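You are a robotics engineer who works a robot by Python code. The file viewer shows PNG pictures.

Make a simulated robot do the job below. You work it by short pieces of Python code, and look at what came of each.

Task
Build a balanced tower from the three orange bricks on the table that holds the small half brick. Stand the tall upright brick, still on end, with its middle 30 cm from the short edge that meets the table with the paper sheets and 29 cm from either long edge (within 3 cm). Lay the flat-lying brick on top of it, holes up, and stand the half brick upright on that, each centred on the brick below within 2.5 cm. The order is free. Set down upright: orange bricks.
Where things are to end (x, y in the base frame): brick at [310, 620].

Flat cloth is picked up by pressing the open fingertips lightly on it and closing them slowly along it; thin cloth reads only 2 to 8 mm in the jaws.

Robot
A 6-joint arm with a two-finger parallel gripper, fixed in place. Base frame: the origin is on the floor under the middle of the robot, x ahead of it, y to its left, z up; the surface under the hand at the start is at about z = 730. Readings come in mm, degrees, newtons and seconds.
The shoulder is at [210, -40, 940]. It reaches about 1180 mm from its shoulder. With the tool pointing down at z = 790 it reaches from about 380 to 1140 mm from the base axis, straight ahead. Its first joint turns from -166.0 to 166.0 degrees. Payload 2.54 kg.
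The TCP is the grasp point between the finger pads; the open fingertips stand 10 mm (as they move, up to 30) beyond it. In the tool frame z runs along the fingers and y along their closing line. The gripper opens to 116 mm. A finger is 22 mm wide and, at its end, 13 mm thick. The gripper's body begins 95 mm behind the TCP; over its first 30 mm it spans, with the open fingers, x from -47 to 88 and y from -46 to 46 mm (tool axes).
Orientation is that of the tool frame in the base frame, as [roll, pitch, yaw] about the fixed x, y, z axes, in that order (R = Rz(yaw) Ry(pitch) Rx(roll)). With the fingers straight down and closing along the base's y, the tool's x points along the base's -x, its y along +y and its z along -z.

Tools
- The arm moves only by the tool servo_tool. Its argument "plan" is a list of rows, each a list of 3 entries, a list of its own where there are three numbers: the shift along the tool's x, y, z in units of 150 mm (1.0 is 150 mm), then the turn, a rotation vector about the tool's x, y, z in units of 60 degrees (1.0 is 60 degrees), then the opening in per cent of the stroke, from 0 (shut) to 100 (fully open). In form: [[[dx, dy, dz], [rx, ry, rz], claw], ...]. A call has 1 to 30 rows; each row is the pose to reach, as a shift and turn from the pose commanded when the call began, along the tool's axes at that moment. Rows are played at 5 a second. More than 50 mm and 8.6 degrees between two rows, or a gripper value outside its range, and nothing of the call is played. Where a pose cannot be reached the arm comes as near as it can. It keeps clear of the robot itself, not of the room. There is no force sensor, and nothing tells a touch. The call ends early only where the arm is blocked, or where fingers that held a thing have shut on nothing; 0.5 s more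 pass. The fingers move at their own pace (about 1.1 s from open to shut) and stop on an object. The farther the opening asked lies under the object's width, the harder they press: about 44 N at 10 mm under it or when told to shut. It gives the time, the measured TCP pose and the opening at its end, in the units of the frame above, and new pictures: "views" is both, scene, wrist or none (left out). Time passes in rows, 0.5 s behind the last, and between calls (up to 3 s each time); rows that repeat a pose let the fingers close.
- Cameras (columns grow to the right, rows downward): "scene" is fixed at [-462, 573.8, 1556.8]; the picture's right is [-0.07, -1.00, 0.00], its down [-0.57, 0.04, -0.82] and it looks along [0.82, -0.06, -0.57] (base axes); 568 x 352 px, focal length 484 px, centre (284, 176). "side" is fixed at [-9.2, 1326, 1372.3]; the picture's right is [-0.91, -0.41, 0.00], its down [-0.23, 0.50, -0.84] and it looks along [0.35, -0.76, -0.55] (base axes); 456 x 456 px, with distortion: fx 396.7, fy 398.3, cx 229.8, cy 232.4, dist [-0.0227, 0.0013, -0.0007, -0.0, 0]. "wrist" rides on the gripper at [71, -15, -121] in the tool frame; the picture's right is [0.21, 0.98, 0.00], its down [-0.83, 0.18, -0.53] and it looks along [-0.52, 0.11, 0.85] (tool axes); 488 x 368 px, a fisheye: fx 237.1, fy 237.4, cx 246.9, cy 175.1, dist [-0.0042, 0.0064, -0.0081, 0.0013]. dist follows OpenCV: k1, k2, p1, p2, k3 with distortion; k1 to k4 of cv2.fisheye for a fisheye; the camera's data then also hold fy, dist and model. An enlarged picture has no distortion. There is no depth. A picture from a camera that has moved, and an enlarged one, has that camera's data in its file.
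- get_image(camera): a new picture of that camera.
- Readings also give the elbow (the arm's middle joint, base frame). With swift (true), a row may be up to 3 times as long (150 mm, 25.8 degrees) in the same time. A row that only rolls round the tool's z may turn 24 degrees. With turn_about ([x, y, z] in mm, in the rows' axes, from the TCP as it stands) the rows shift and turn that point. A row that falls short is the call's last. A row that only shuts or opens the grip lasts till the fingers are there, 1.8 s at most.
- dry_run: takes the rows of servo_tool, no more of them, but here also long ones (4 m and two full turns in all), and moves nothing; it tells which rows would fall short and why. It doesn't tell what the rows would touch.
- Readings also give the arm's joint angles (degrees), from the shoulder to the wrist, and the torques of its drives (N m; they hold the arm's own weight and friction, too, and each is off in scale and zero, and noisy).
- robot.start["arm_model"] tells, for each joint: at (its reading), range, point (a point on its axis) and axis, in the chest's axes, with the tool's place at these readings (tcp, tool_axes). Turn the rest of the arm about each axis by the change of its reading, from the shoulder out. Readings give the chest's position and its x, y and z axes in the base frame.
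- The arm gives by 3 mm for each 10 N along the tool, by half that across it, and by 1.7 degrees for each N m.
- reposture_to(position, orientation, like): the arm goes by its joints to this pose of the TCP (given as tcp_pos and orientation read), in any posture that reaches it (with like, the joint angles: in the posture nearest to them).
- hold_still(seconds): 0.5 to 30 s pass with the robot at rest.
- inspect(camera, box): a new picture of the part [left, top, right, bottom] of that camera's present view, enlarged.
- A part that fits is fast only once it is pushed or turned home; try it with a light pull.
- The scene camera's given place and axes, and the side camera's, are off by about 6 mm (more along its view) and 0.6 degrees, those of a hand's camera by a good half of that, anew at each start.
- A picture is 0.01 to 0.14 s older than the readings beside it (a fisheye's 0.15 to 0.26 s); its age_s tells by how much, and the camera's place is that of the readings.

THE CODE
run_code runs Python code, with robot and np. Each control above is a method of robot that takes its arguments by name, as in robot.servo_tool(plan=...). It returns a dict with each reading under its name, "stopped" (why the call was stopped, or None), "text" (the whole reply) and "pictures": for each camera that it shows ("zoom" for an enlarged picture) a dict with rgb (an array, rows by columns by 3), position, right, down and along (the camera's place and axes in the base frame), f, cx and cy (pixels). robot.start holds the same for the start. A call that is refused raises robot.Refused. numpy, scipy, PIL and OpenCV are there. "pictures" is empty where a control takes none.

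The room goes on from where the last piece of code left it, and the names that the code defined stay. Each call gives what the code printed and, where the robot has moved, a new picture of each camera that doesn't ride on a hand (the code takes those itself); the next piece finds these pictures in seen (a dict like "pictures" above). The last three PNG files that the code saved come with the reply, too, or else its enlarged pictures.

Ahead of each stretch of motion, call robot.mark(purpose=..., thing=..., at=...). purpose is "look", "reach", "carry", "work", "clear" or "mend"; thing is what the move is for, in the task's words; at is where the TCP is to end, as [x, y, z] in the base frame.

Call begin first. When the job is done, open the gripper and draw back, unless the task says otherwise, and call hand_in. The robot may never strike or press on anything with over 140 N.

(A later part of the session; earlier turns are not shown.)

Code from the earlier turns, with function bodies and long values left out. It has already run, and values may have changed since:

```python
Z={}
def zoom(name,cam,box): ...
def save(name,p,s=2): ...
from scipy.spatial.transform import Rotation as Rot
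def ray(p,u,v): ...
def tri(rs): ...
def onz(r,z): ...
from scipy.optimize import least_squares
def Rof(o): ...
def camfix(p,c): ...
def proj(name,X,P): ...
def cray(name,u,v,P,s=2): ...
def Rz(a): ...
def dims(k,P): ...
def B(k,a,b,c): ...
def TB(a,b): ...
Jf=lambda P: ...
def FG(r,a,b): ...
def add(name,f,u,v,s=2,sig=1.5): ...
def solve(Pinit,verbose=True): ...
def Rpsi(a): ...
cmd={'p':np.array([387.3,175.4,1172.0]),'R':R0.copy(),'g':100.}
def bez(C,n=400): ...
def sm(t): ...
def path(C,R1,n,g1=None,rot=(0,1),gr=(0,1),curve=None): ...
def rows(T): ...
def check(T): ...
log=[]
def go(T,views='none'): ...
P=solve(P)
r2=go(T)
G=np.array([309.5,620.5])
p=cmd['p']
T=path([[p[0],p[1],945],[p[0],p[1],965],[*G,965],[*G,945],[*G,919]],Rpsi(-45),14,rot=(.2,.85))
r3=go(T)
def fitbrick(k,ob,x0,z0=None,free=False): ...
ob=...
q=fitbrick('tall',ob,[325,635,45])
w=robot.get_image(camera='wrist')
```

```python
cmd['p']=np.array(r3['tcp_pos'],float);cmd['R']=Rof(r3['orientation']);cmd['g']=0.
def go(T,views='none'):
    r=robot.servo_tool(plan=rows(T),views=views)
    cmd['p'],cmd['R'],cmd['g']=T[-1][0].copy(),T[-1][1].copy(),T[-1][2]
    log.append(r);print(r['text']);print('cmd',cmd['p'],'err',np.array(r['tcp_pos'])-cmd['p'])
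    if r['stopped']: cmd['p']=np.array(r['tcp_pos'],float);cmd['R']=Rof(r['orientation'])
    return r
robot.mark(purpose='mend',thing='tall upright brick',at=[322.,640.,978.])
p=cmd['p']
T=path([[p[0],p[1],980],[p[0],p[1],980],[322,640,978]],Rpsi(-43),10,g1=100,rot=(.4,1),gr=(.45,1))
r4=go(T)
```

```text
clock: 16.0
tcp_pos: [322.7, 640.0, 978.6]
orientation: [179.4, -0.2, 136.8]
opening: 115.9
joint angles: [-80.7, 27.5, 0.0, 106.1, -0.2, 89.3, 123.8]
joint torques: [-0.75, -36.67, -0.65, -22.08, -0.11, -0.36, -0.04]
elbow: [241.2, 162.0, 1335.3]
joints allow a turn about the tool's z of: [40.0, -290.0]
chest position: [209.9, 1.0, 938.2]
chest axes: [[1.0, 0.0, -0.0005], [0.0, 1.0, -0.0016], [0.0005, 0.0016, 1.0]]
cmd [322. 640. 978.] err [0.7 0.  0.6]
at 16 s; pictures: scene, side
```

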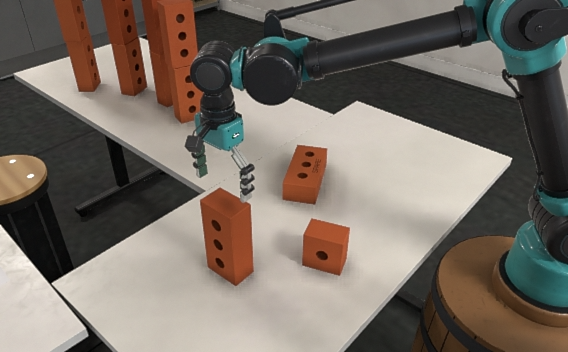

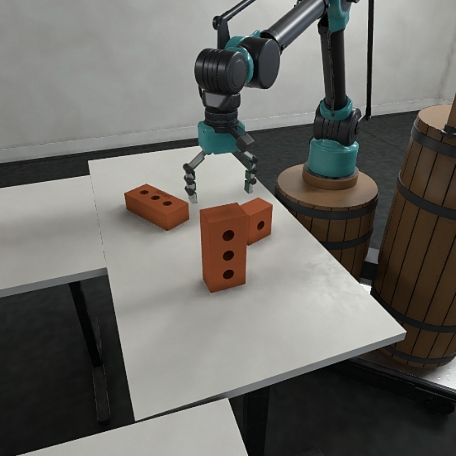

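```python
zoom('si_g5','side',[150,160,300,310]);save('si_g5',Z['si_g5'])
zoom('sc_g5','scene',[180,165,310,300]);save('sc_g5',Z['sc_g5'])
zoom('w_g5','wrist',[150,40,350,220]);save('w_g5',Z['w_g5'])
```

```text
si_g5 (456, 456, 3) {'position': array([  -9.2, 1326. , 1372.3]), 'right': array([-0.91 , -0.414,  0.   ]), 'down': array([-0.227,  0.499, -0.837]), 'along': array([ 0.347, -0.761, -0.548]), 'f': 1204.0, 'cx': 242.5, 'cy': 219.9, 'age_s': 0.092}
sc_g5 (352, 568, 3) {'position': array([-462. ,  573.8, 1556.8]), 'right': array([-0.07 , -0.998,  0.   ]), 'down': array([-0.573,  0.04 , -0.818]), 'along': array([ 0.816, -0.057, -0.575]), 'f': 1260.8, 'cx': 385.7, 'cy': 28.7, 'age_s': 0.123}
w_g5 (488, 488, 3) {'position': array([ 260.9,  676. , 1100.5]), 'right': array([0.512, 0.859, 0.012]), 'down': array([ 0.723, -0.438,  0.534]), 'along': array([ 0.464, -0.265, -0.845]), 'f': 477.2, 'cx': 235.1, 'cy': 360.3, 'age_s': 0.254}
at 16 s; pictures: si_g5.png, sc_g5.png, w_g5.png
```

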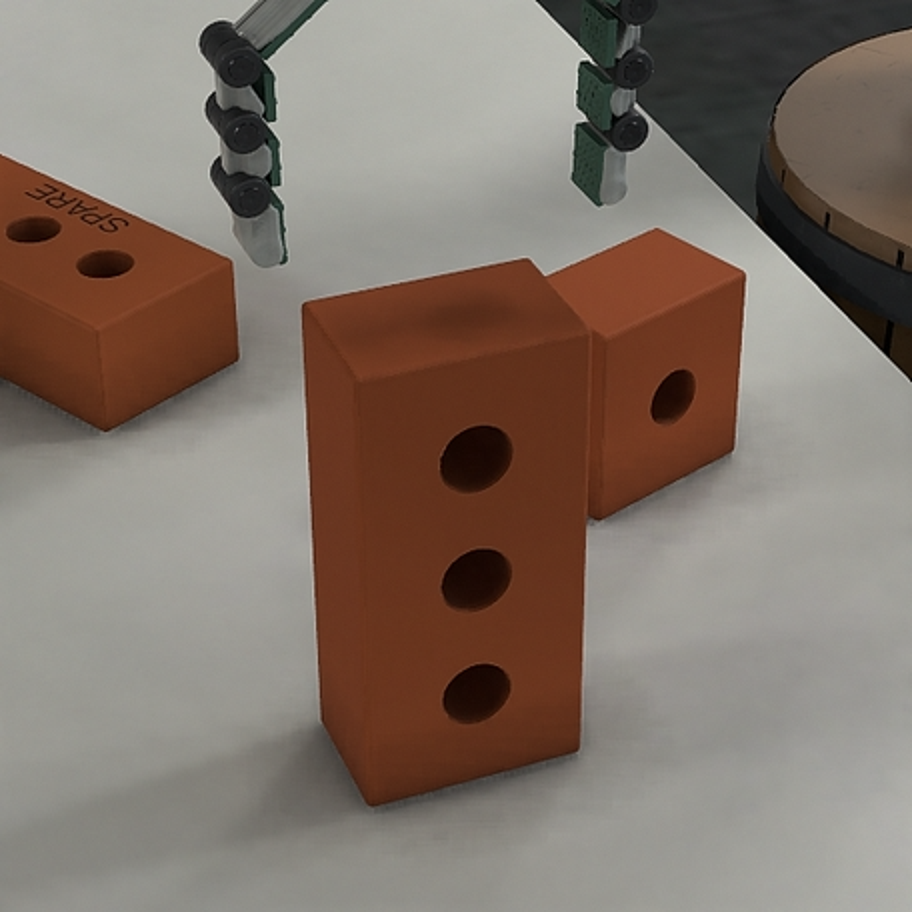

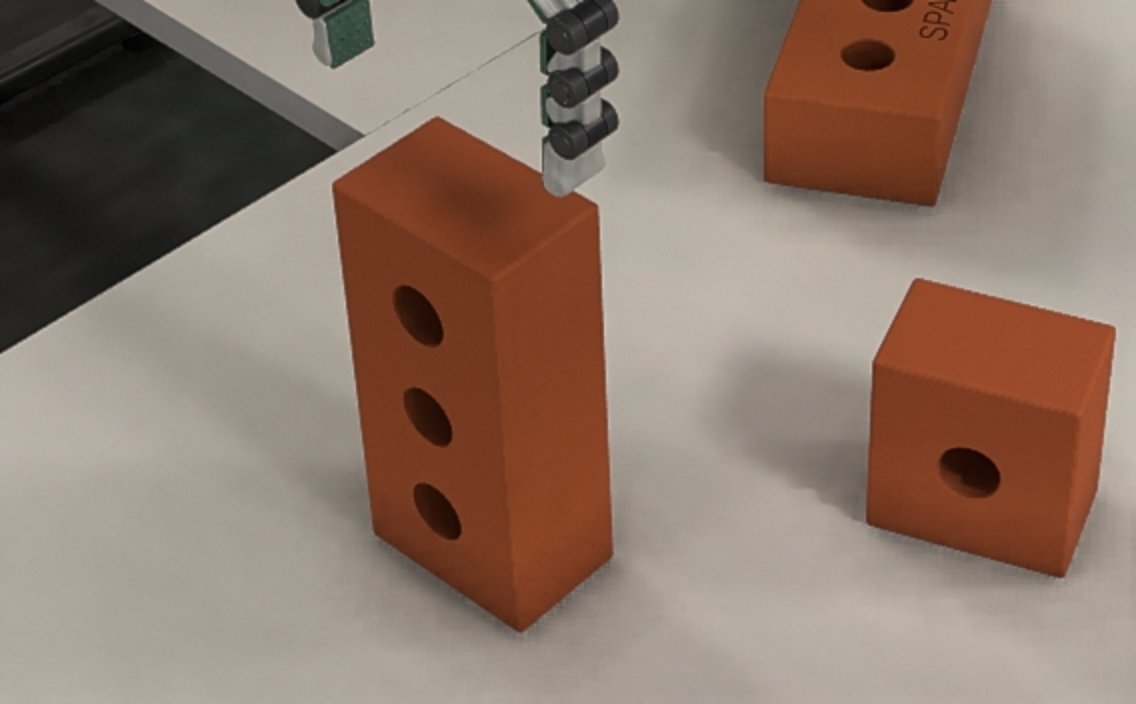

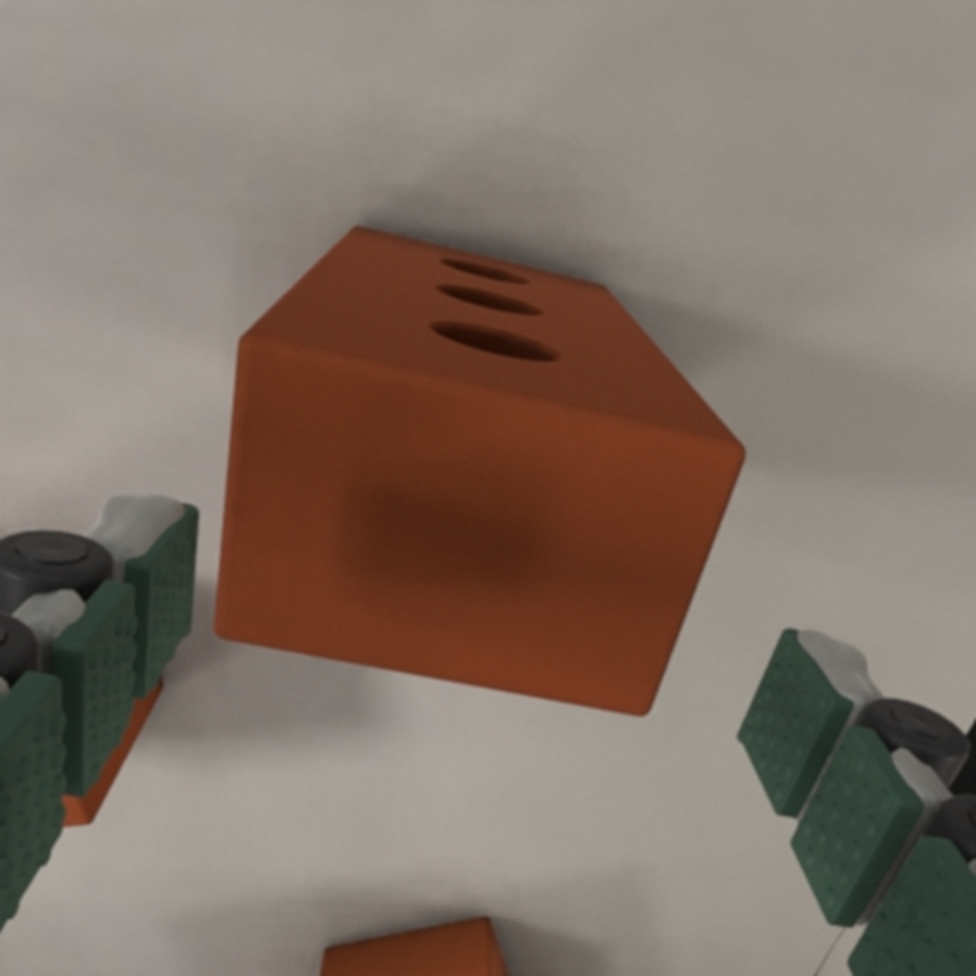

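```python
ob=[('si_g5',(1,-1,1),(302,302)),('si_g5',(1,1,1),(357,380)),('si_g5',(-1,1,1),(590,329)),('si_g5',(-1,-1,1),(529,257)),('si_g5',(1,1,0),(370,807)),('si_g5',(-1,1,0),(580,751)),('si_g5',(1,-1,0),(321,722)),
('sc_g5',(1,1,1),(332,186)),('sc_g5',(1,-1,1),(436,115)),('sc_g5',(-1,-1,1),(598,205)),('sc_g5',(-1,1,1),(494,280)),('sc_g5',(1,1,0),(373,532)),('sc_g5',(-1,1,0),(521,633)),('sc_g5',(-1,-1,0),(613,555)),
('w_g5',(-1,1,1),(239,336)),('w_g5',(1,1,1),(749,449)),('w_g5',(1,-1,1),(649,718)),('w_g5',(-1,-1,1),(214,637)),('w_g5',(-1,1,0),(355,225)),('w_g5',(1,1,0),(605,286))]
q=fitbrick('tall',ob,[325,635,45]);fitbrick('tall',ob,[325,635,45],free=True);fitbrick('tall',ob[-6:],[325,635,45],free=True);print(q[:2]-G,np.linalg.norm(q[:2]-G))
print('tool-frame turn from commanded to measured',Rot.from_matrix(cmd['R'].T@Rof(r4['orientation'])).as_rotvec(degrees=True))
# finger tips at the first grip
for nm,r,L in [('si_g1',r2,[(277,499),(268,440),(250,315)]),('si_g5',r4,[(287,262),(283,205),(275,70)])]:
    R=Rof(r['orientation']);t=np.array(r['tcp_pos'])
    for uv in L:
        o,d=cray(nm,*uv,P);o=R.T@(o-t);d=R.T@d;print(nm,o+d*(11-o[0])/d[0])
```

```text
tall [321.13 640.02  46.91] rms 0.88
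tall [321.11 640.25  47.01 730.03   0.16  -0.18] rms 0.79
tall [321.42 640.42  47.02 730.59   0.15  -0.35] rms 0.5
[11.631 19.516] 22.719591717170893
tool-frame turn from commanded to measured [-0.6    0.199  0.201]
si_g1 [11.    49.563 20.504]
si_g1 [11.    49.665 -2.076]
si_g1 [ 11.     49.571 -47.583]
si_g5 [11.    60.364 10.332]
si_g5 [ 11.     60.956 -11.753]
si_g5 [ 11.     61.787 -61.48 ]
at 16 s; pictures: none, as the robot has not moved
```

```python
cmd['R']=Rof(r4['orientation']);cmd['p']=cmd['p']+np.array([.3,0,.3])
robot.mark(purpose='mend',thing='tall upright brick',at=[321.2,640.1,888.])
T=path([[321.2,640.1,888]],Rpsi(-43),7)
T+=[(T[-1][0],T[-1][1],0.)]
r5=go(T)
zoom('w_g6','wrist',[100,60,400,300]);save('w_g6',Z['w_g6'])
zoom('si_g6','side',[165,180,285,300]);save('si_g6',Z['si_g6'])
```

```text
clock: 19.0
tcp_pos: [322.5, 641.7, 888.6]
orientation: [179.9, 0.2, 137.0]
opening: 91.7
joint angles: [-80.7, 32.3, 0.0, 117.4, -0.2, 90.0, 123.8]
joint torques: [-0.52, -38.18, -1.09, -19.61, -0.17, -0.27, -0.07]
elbow: [247.6, 194.1, 1317.3]
joints allow a turn about the tool's z of: [40.0, -290.0]
chest position: [209.9, 1.0, 938.2]
chest axes: [[1.0, 0.0, -0.0005], [0.0, 1.0, -0.0016], [0.0005, 0.0016, 1.0]]
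cmd [321.2 640.1 888. ] err [1.3 1.6 0.6]
w_g6 (488, 488, 3) {'position': array([ 258.7,  677.7, 1009.3]), 'right': array([ 0.51,  0.86, -0.  ]), 'down': array([ 0.726, -0.43 ,  0.536]), 'along': array([ 0.461, -0.274, -0.844]), 'f': 293.3, 'cx': 236.8, 'cy': 233.8, 'age_s': 0.23}
si_g6 (456, 456, 3) {'position': array([  -9.2, 1326. , 1372.3]), 'right': array([-0.91 , -0.414,  0.   ]), 'down': array([-0.227,  0.499, -0.837]), 'along': array([ 0.347, -0.761, -0.548]), 'f': 1506.2, 'cx': 246.1, 'cy': 199.0, 'age_s': 0.068}
at 19 s; pictures: scene, side, w_g6.png, si_g6.png
```

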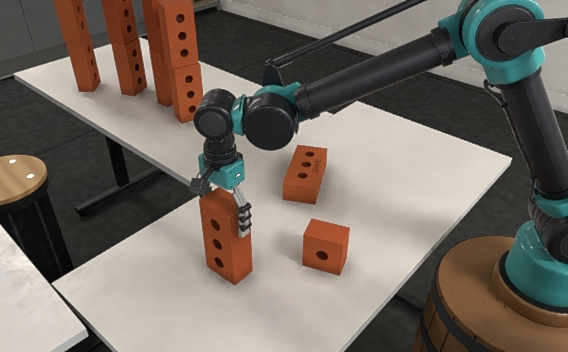

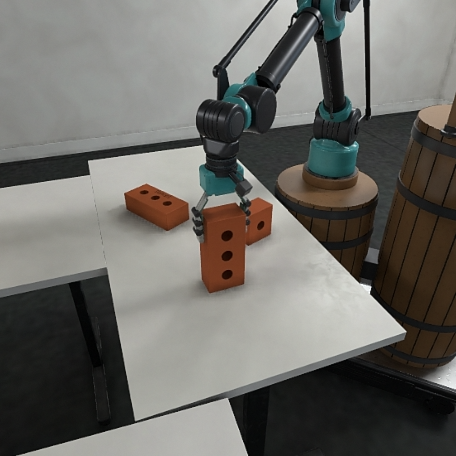

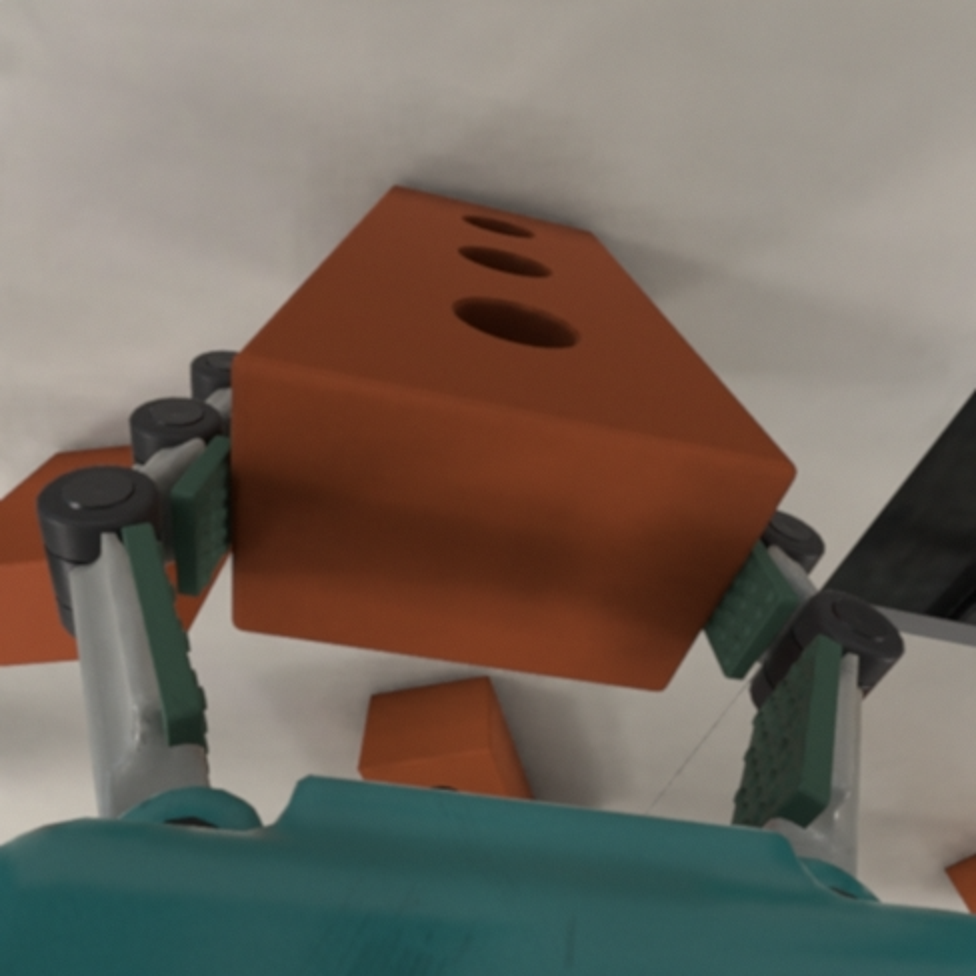

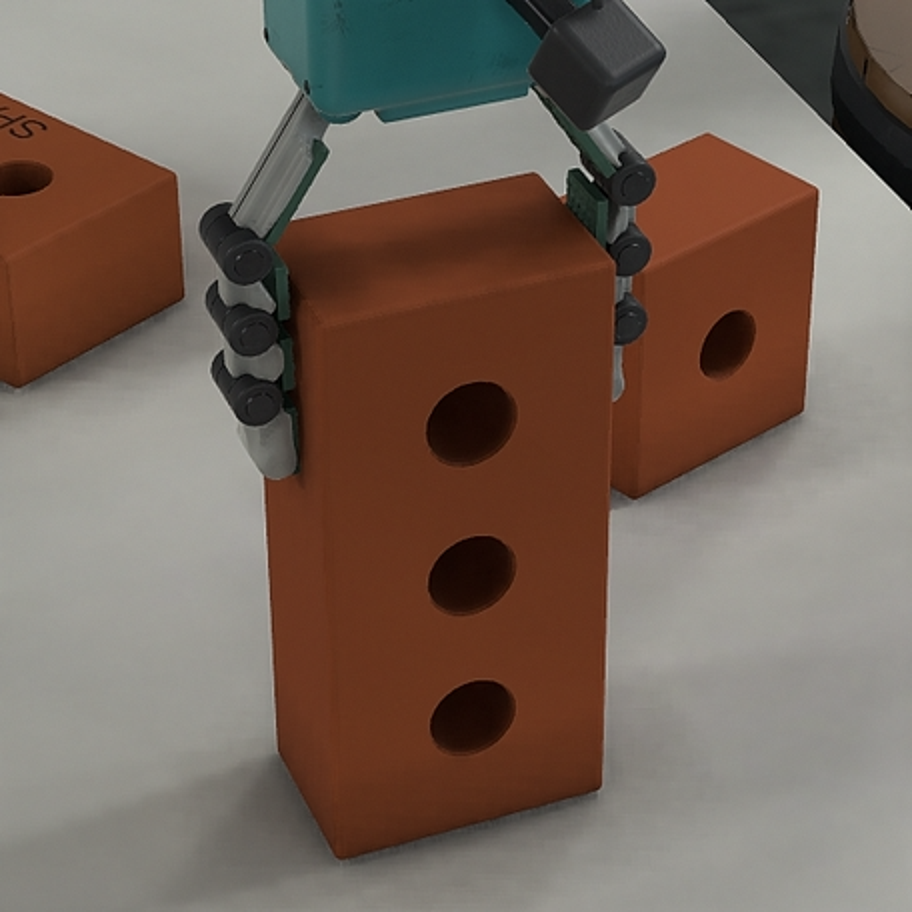

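```python
robot.mark(purpose='mend',thing='tall upright brick',at=[309.5,620.5,888.])
p=cmd['p'];G2=G-np.array([.7,.8])
T=path([[p[0],p[1],903],[p[0],p[1],905],[*G2,903]],Rpsi(-45),7,rot=(.4,1))
r6=go(T)
zoom('w_g7','wrist',[100,60,400,300]);save('w_g7',Z['w_g7'])
zoom('si_g7','side',[165,180,285,300]);save('si_g7',Z['si_g7'])
```

```text
clock: 20.8
tcp_pos: [308.4, 622.7, 902.7]
orientation: [-180.0, 0.3, 135.2]
opening: 91.7
joint angles: [-81.6, 28.9, 0.0, 117.0, -0.2, 90.0, 126.5]
joint torques: [-0.7, -36.64, -0.92, -20.4, -0.11, -0.36, -0.02]
elbow: [238.0, 172.3, 1330.6]
joints allow a turn about the tool's z of: [40.0, -290.0]
chest position: [209.9, 1.0, 938.2]
chest axes: [[1.0, 0.0, -0.0005], [0.0, 1.0, -0.0016], [0.0005, 0.0016, 1.0]]
cmd [308.8 619.7 903. ] err [-0.4  3.  -0.3]
w_g7 (488, 488, 3) {'position': array([ 248.1,  660. , 1023. ]), 'right': array([0.537, 0.844, 0.   ]), 'down': array([ 0.711, -0.453,  0.538]), 'along': array([ 0.454, -0.288, -0.843]), 'f': 293.3, 'cx': 236.8, 'cy': 233.8, 'age_s': 0.243}
si_g7 (456, 456, 3) {'position': array([  -9.2, 1326. , 1372.3]), 'right': array([-0.91 , -0.414,  0.   ]), 'down': array([-0.227,  0.499, -0.837]), 'along': array([ 0.347, -0.761, -0.548]), 'f': 1506.2, 'cx': 246.1, 'cy': 199.0, 'age_s': 0.081}
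at 21 s; pictures: scene, side, w_g7.png, si_g7.png
```

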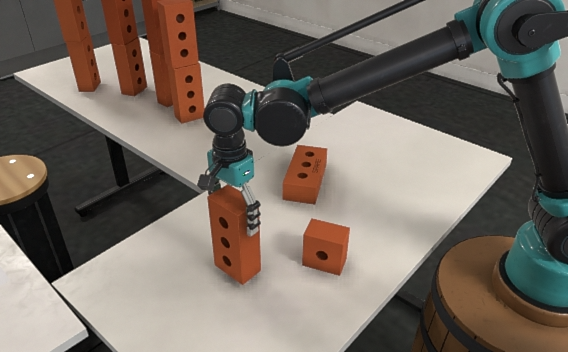

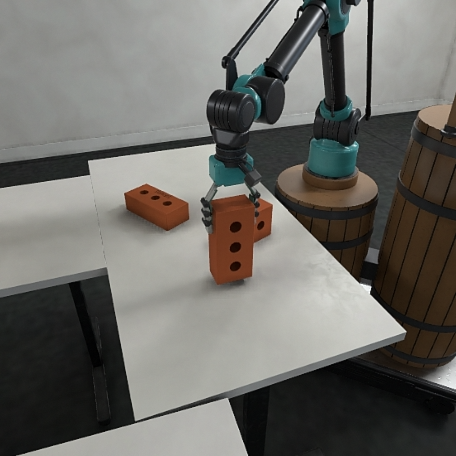

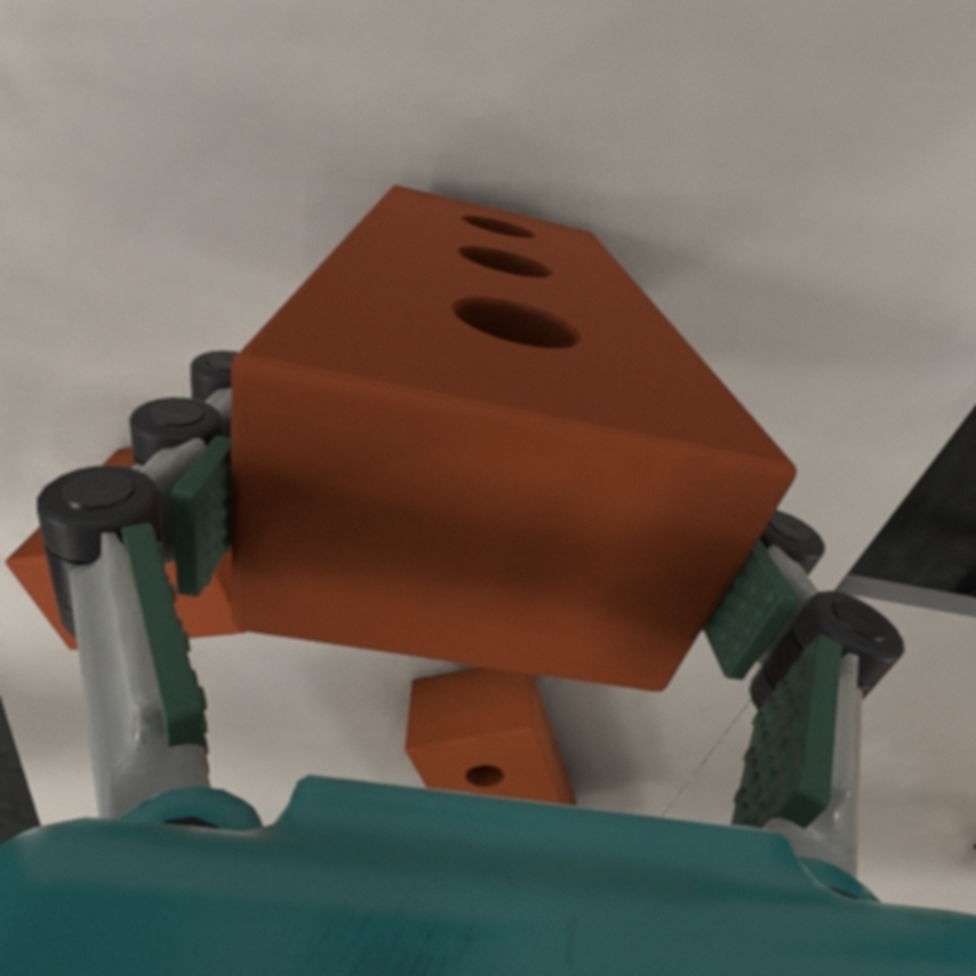

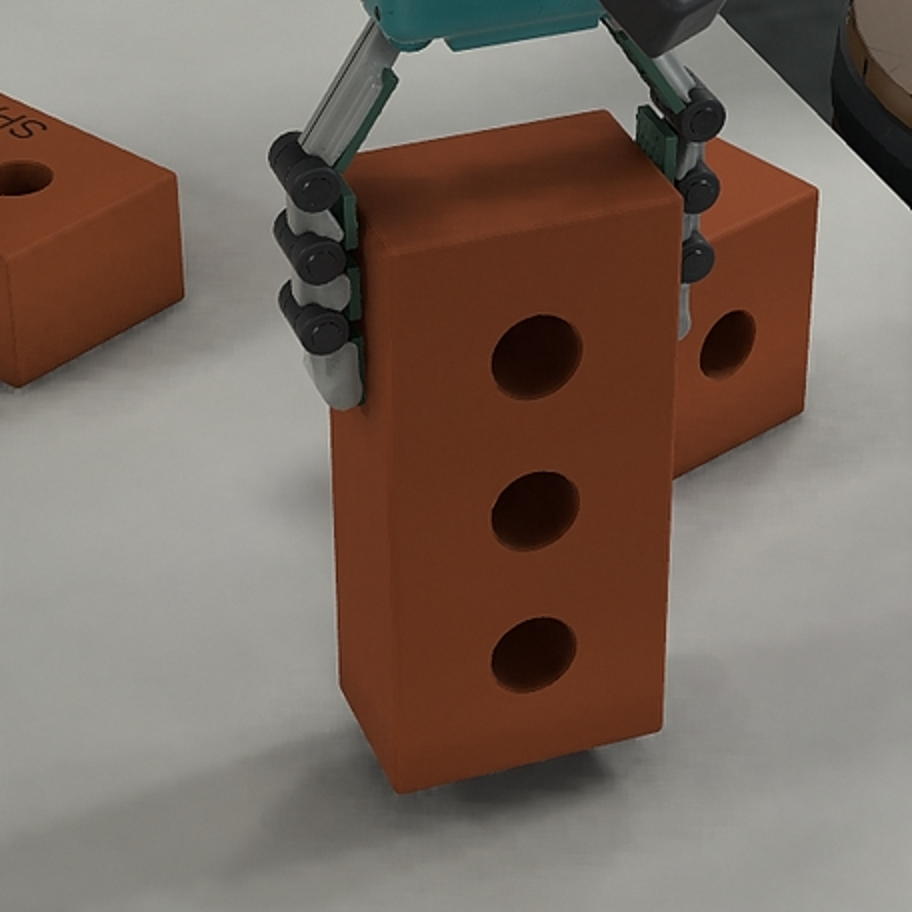

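```python
robot.mark(purpose='carry',thing='tall upright brick',at=[309.5,620.5,888.])
T=path([[309.2,619.0,887.6]],Rpsi(-45),5)
r7=go(T)
if not r7['stopped'] and r7['opening']>88:
    robot.mark(purpose='clear',thing='tall upright brick',at=[309.5,620.5,888.])
    r8=go([(cmd['p'],cmd['R'],100.)])
zoom('w_g8','wrist',[100,60,400,300]);save('w_g8',Z['w_g8'])
zoom('si_g8','side',[165,180,285,300]);save('si_g8',Z['si_g8'])
zoom('sc_g8','scene',[180,165,310,300]);save('sc_g8',Z['sc_g8'])
```

```text
clock: 21.9
tcp_pos: [309.5, 617.1, 888.6]
orientation: [180.0, 0.3, 135.2]
opening: 91.7
joint angles: [-81.5, 29.6, 0.0, 119.1, -0.2, 90.0, 126.3]
joint torques: [-0.43, -37.18, -0.42, -20.41, -0.02, -0.54, -0.06]
elbow: [243.7, 176.8, 1324.7]
joints allow a turn about the tool's z of: [40.0, -290.0]
chest position: [211.1, 2.4, 939.3]
chest axes: [[1.0, 0.0, -0.0005], [0.0, 1.0, -0.0017], [0.0005, 0.0017, 1.0]]
cmd [309.2 619.  887.6] err [ 0.3 -1.9  1. ]
clock: 22.9
tcp_pos: [309.9, 617.0, 888.2]
orientation: [180.0, 0.3, 135.2]
opening: 115.6
joint angles: [-81.4, 29.6, 0.0, 119.1, -0.2, 90.1, 126.3]
joint torques: [-0.72, -37.23, -0.89, -19.97, 0.01, -0.28, -0.17]
elbow: [242.1, 178.8, 1326.5]
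joints allow a turn about the tool's z of: [40.0, -290.0]
chest position: [211.1, 2.3, 939.3]
chest axes: [[1.0, 0.0, -0.0005], [0.0, 1.0, -0.0016], [0.0005, 0.0016, 1.0]]
cmd [309.2 619.  887.6] err [ 0.7 -2.   0.6]
w_g8 (488, 488, 3) {'position': array([ 249.1,  657.1, 1008.7]), 'right': array([ 0.537,  0.844, -0.002]), 'down': array([ 0.713, -0.452,  0.537]), 'along': array([ 0.452, -0.29 , -0.844]), 'f': 293.3, 'cx': 236.8, 'cy': 233.8, 'age_s': 0.255}
si_g8 (456, 456, 3) {'position': array([  -9.2, 1326. , 1372.3]), 'right': array([-0.91 , -0.414,  0.   ]), 'down': array([-0.227,  0.499, -0.837]), 'along': array([ 0.347, -0.761, -0.548]), 'f': 1506.2, 'cx': 246.1, 'cy': 199.0, 'age_s': 0.093}
sc_g8 (352, 568, 3) {'position': array([-462. ,  573.8, 1556.8]), 'right': array([-0.07 , -0.998,  0.   ]), 'down': array([-0.573,  0.04 , -0.818]), 'along': array([ 0.816, -0.057, -0.575]), 'f': 1260.8, 'cx': 385.7, 'cy': 28.7, 'age_s': 0.124}
at 23 s; pictures: scene, side, w_g8.png, si_g8.png, sc_g8.png
```

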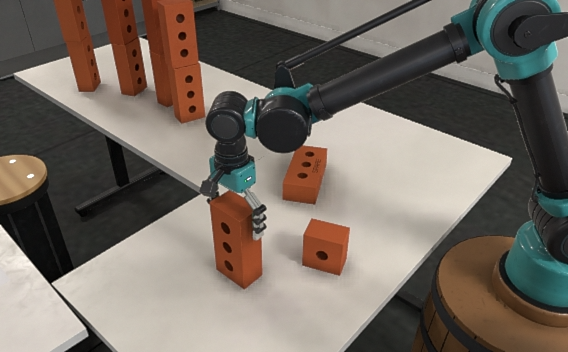

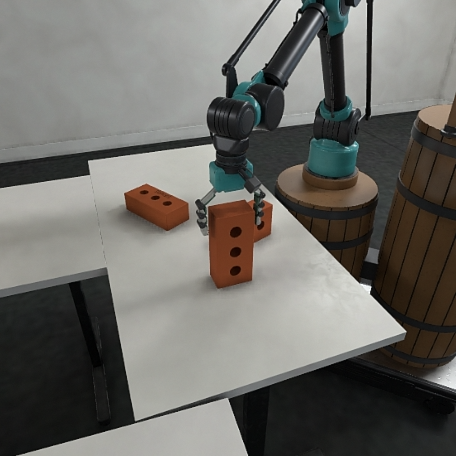

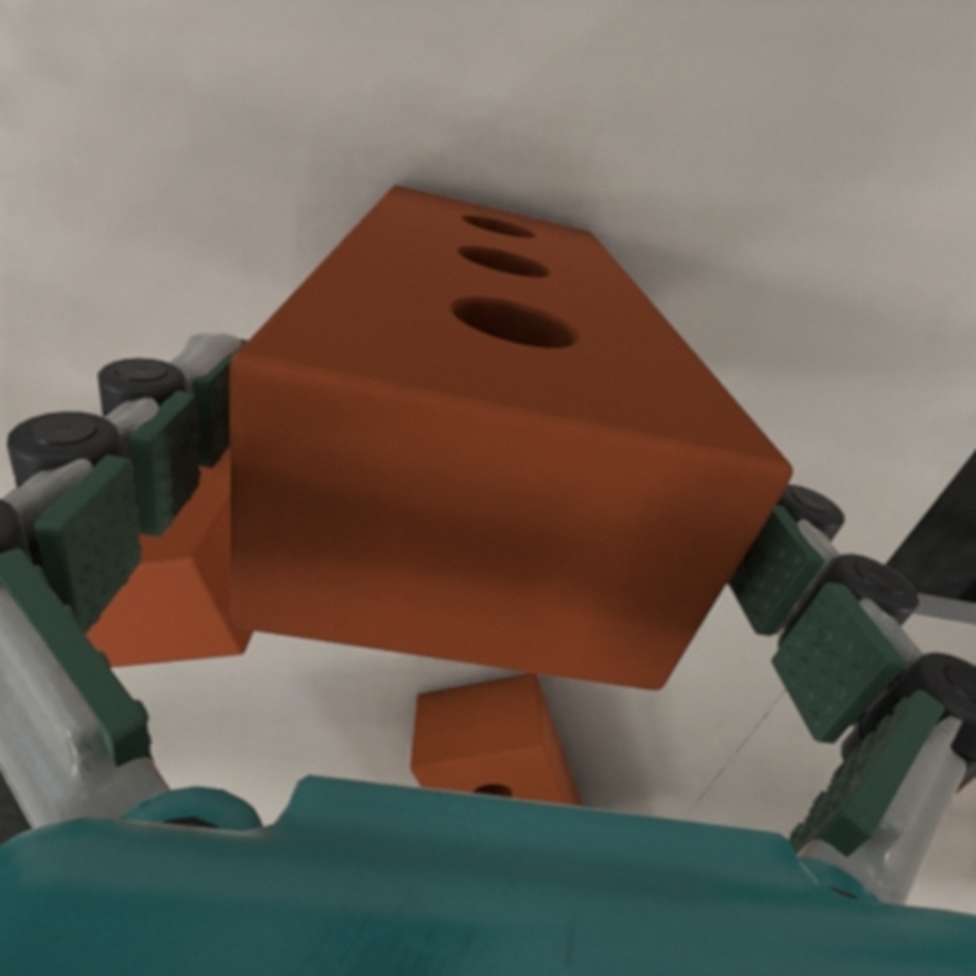

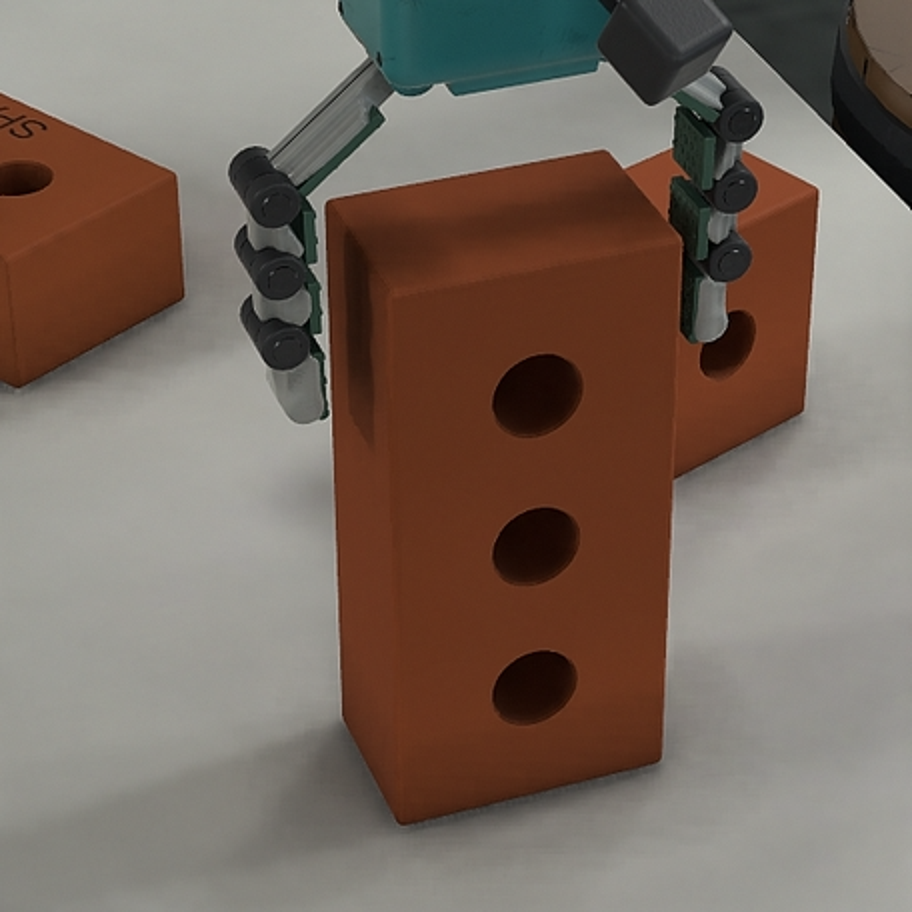

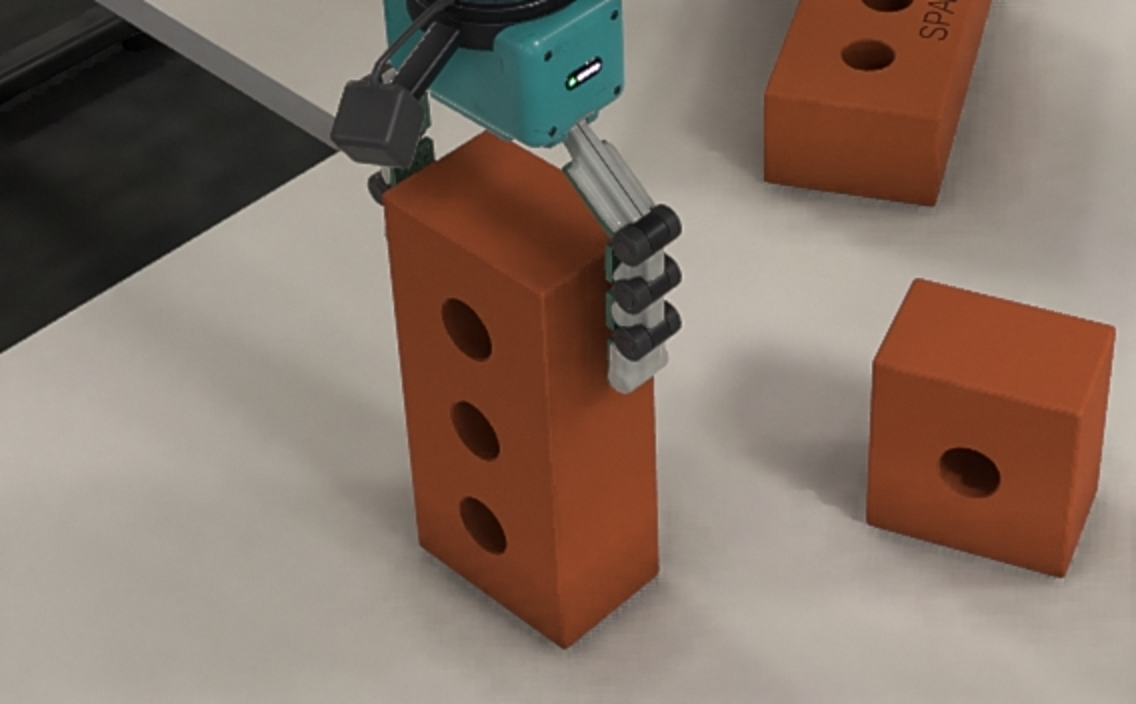

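```python
ob=[('si_g8',(1,-1,1),(326,201)),('si_g8',(1,1,1),(390,297)),('si_g8',(-1,1,1),(682,238)),('si_g8',(-1,-1,1),(607,148)),('si_g8',(1,1,0),(400,826)),('si_g8',(-1,1,0),(663,763)),('si_g8',(1,-1,0),(342,718)),
('sc_g8',(1,1,1),(383,195)),('sc_g8',(1,-1,1),(489,128)),('sc_g8',(-1,1,1),(543,294)),('sc_g8',(1,1,0),(419,545)),('sc_g8',(-1,1,0),(566,650)),('sc_g8',(-1,-1,0),(660,573))]
qt=fitbrick('tall',ob,[310,620,45])
def line(a,b,n=100): return np.linspace(np.array(a,float),np.array(b,float),n)
p=cmd['p'];x,y,yaw=P['flat']
c=np.vstack([line(p,[p[0],p[1],950]),bez([[p[0],p[1],950],[p[0],p[1],1020],[x,y,990],[x,y,835]])[1:]])
T=path(None,Rpsi(yaw),18,rot=(.33,.9),curve=c);check(T);print(np.array([t[0] for t in T]).round(0))
robot.mark(purpose='reach',thing='flat-lying brick',at=[float(x),float(y),765.])
r9=go(T)
zoom('w_f2','wrist',[130,0,380,290]);save('w_f2',Z['w_f2'])
zoom('si_f2','side',[110,140,210,240]);save('si_f2',Z['si_f2'])
zoom('sc_f2','scene',[255,105,360,210]);save('sc_f2',Z['sc_f2'])
```

```text
tall [310.6  620.01  45.23] rms 0.41
rows 18 max step 44.1 max turn 4.1
every row is in reach
[[309. 619. 892.]
 [309. 619. 906.]
 [309. 619. 927.]
 [310. 619. 955.]
 [331. 607. 975.]
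 [363. 590. 983.]
 [399. 570. 986.]
 [437. 550. 984.]
 [475. 529. 978.]
 [513. 509. 969.]
 [549. 489. 956.]
 [582. 471. 939.]
 [610. 456. 919.]
 [631. 445. 896.]
 [645. 438. 873.]
 [650. 434. 853.]
 [652. 434. 840.]
 [652. 434. 835.]]
clock: 26.8
tcp_pos: [651.3, 434.1, 834.8]
orientation: [180.0, -0.1, 163.8]
opening: 115.6
joint angles: [-47.0, 31.5, 0.0, 127.2, 0.1, 90.0, 63.2]
joint torques: [-1.59, -36.71, -0.5, -18.4, -0.07, -0.32, -0.04]
elbow: [370.7, 131.4, 1320.9]
joints allow a turn about the tool's z of: [100.0, -230.0]
chest position: [211.7, 1.6, 939.3]
chest axes: [[1.0, -0.0001, -0.0008], [0.0001, 1.0, -0.0011], [0.0008, 0.0011, 1.0]]
cmd [652.115 433.577 835.   ] err [-0.815  0.523 -0.2  ]
w_f2 (488, 488, 3) {'position': array([579.1, 438.8, 955.6]), 'right': array([0.067, 0.998, 0.002]), 'down': array([ 0.845, -0.057,  0.532]), 'along': array([ 0.531, -0.034, -0.847]), 'f': 292.9, 'cx': 225.3, 'cy': 312.3, 'age_s': 0.246}
si_f2 (456, 456, 3) {'position': array([  -9.2, 1326. , 1372.3]), 'right': array([-0.91 , -0.414,  0.   ]), 'down': array([-0.227,  0.499, -0.837]), 'along': array([ 0.347, -0.761, -0.548]), 'f': 1802.0, 'cx': 545.8, 'cy': 420.2, 'age_s': 0.118}
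sc_f2 (352, 568, 3) {'position': array([-462. ,  573.8, 1556.8]), 'right': array([-0.07 , -0.998,  0.   ]), 'down': array([-0.573,  0.04 , -0.818]), 'along': array([ 0.816, -0.057, -0.575]), 'f': 1621.1, 'cx': 205.2, 'cy': 238.0, 'age_s': 0.082}
at 27 s; pictures: scene, side, w_f2.png, si_f2.png, sc_f2.png
```

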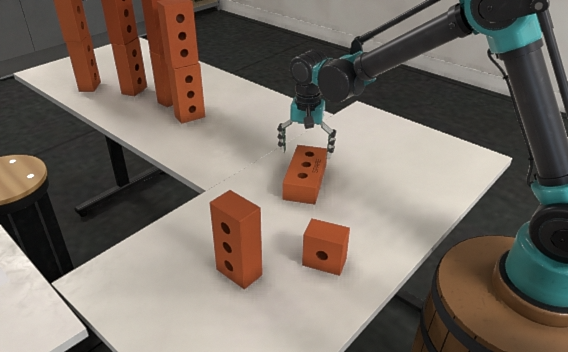

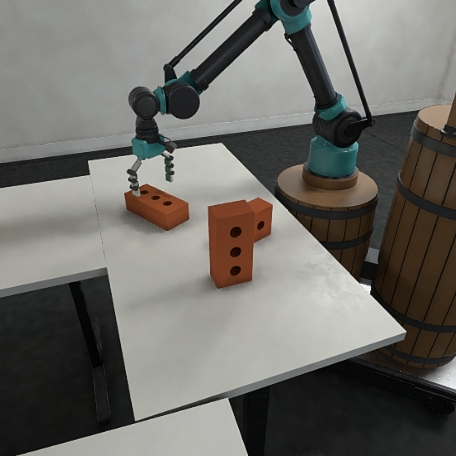

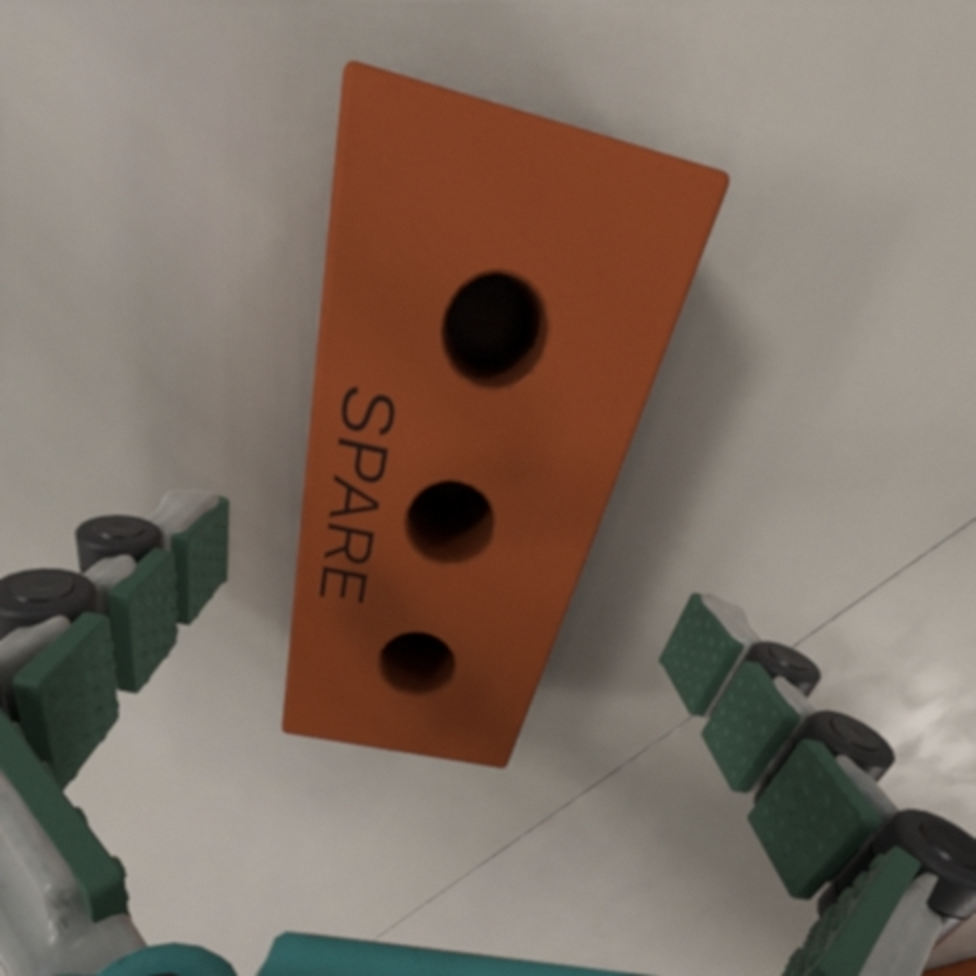

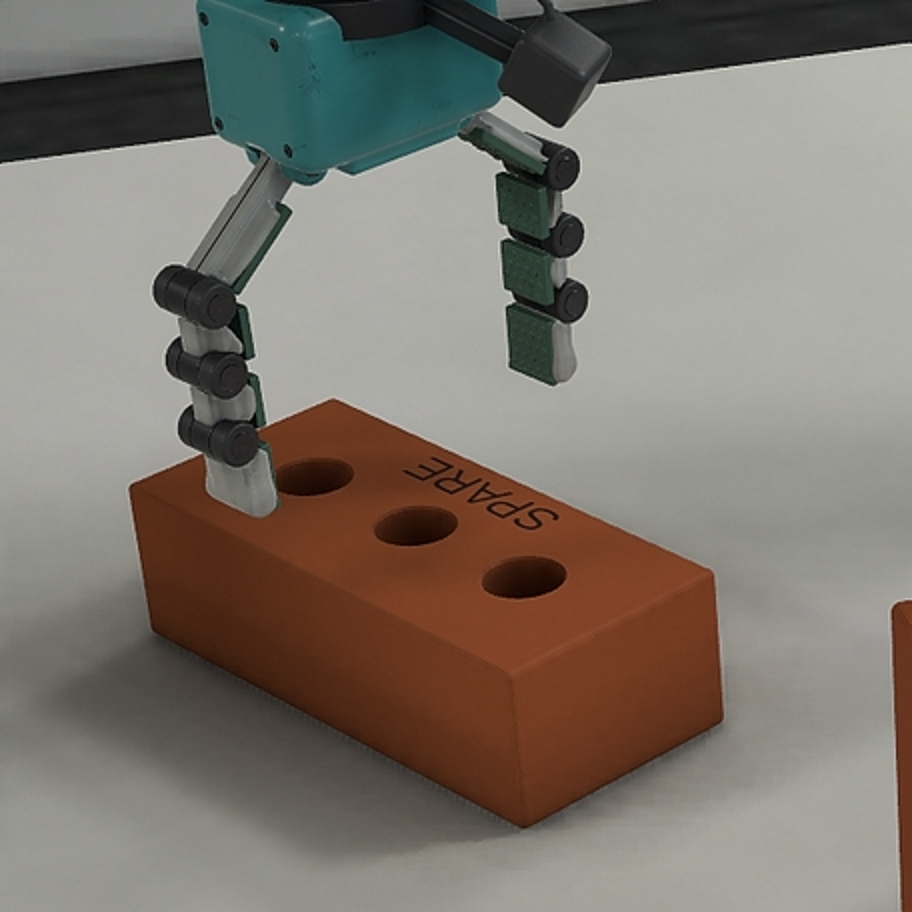

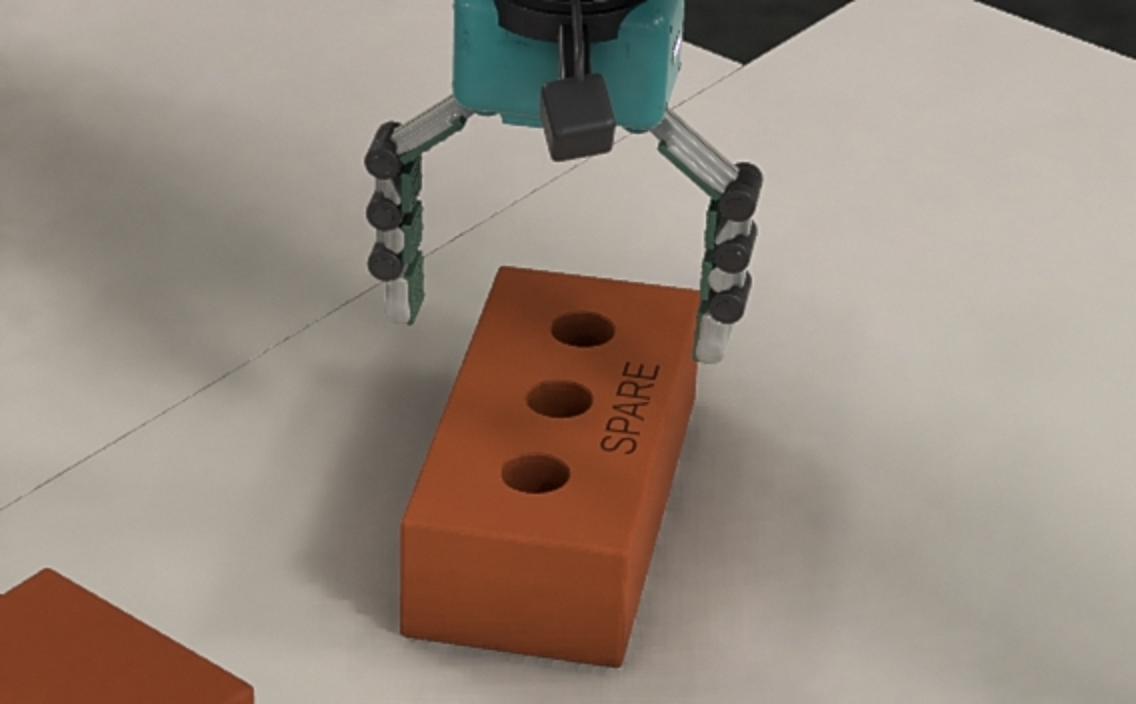

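```python
ob=[('w_f2',(-1,-1,1),(344,58)),('w_f2',(-1,1,1),(732,173)),('w_f2',(1,1,1),(507,769)),('w_f2',(1,-1,1),(281,732))]
qf=fitbrick('flat',ob,P['flat']);print(P['flat'])
assert np.linalg.norm(qf[:2]-P['flat'][:2])<4
xy=cmd['p'][:2]+0.7*(qf[:2]-np.array(r9['tcp_pos'][:2]))
T=path([[*xy,762]],Rpsi(yaw),6)
T+=[(T[-1][0],T[-1][1],0.)]
r10=go(T);grip_flat=cmd['p'].copy()
zoom('w_f3','wrist',[100,0,420,300]);save('w_f3',Z['w_f3'])
zoom('si_f3','side',[110,140,210,240]);save('si_f3',Z['si_f3'])
zoom('sc_f3','scene',[255,105,360,210]);save('sc_f3',Z['sc_f3'])
```

```text
flat [651.1  432.21 -16.22] rms 3.34
[652.115 433.577 -16.35 ]
clock: 29.8
tcp_pos: [652.0, 431.2, 762.9]
orientation: [-179.9, -0.1, 163.8]
opening: 92.0
joint angles: [-46.8, 37.6, 0.0, 135.7, 0.0, 90.1, 63.0]
joint torques: [-1.07, -38.15, -0.66, -15.53, -0.28, -0.56, -0.01]
elbow: [395.3, 159.3, 1298.0]
joints allow a turn about the tool's z of: [110.0, -230.0]
chest position: [211.6, 1.6, 939.3]
chest axes: [[1.0, 0.0, -0.0008], [0.0, 1.0, -0.0011], [0.0008, 0.0011, 1.0]]
cmd [651.972 432.257 762.   ] err [ 0.028 -1.057  0.9  ]
w_f3 (488, 488, 3) {'position': array([581.9, 438. , 885.1]), 'right': array([ 0.066,  0.998, -0.002]), 'down': array([ 0.845, -0.055,  0.533]), 'along': array([ 0.531, -0.036, -0.846]), 'f': 228.0, 'cx': 212.4, 'cy': 298.6, 'age_s': 0.24}
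si_f3 (456, 456, 3) {'position': array([  -9.2, 1326. , 1372.3]), 'right': array([-0.91 , -0.414,  0.   ]), 'down': array([-0.227,  0.499, -0.837]), 'along': array([ 0.347, -0.761, -0.548]), 'f': 1802.0, 'cx': 545.8, 'cy': 420.2, 'age_s': 0.111}
sc_f3 (352, 568, 3) {'position': array([-462. ,  573.8, 1556.8]), 'right': array([-0.07 , -0.998,  0.   ]), 'down': array([-0.573,  0.04 , -0.818]), 'along': array([ 0.816, -0.057, -0.575]), 'f': 1621.1, 'cx': 205.2, 'cy': 238.0, 'age_s': 0.076}
at 30 s; pictures: scene, side, w_f3.png, si_f3.png, sc_f3.png
```

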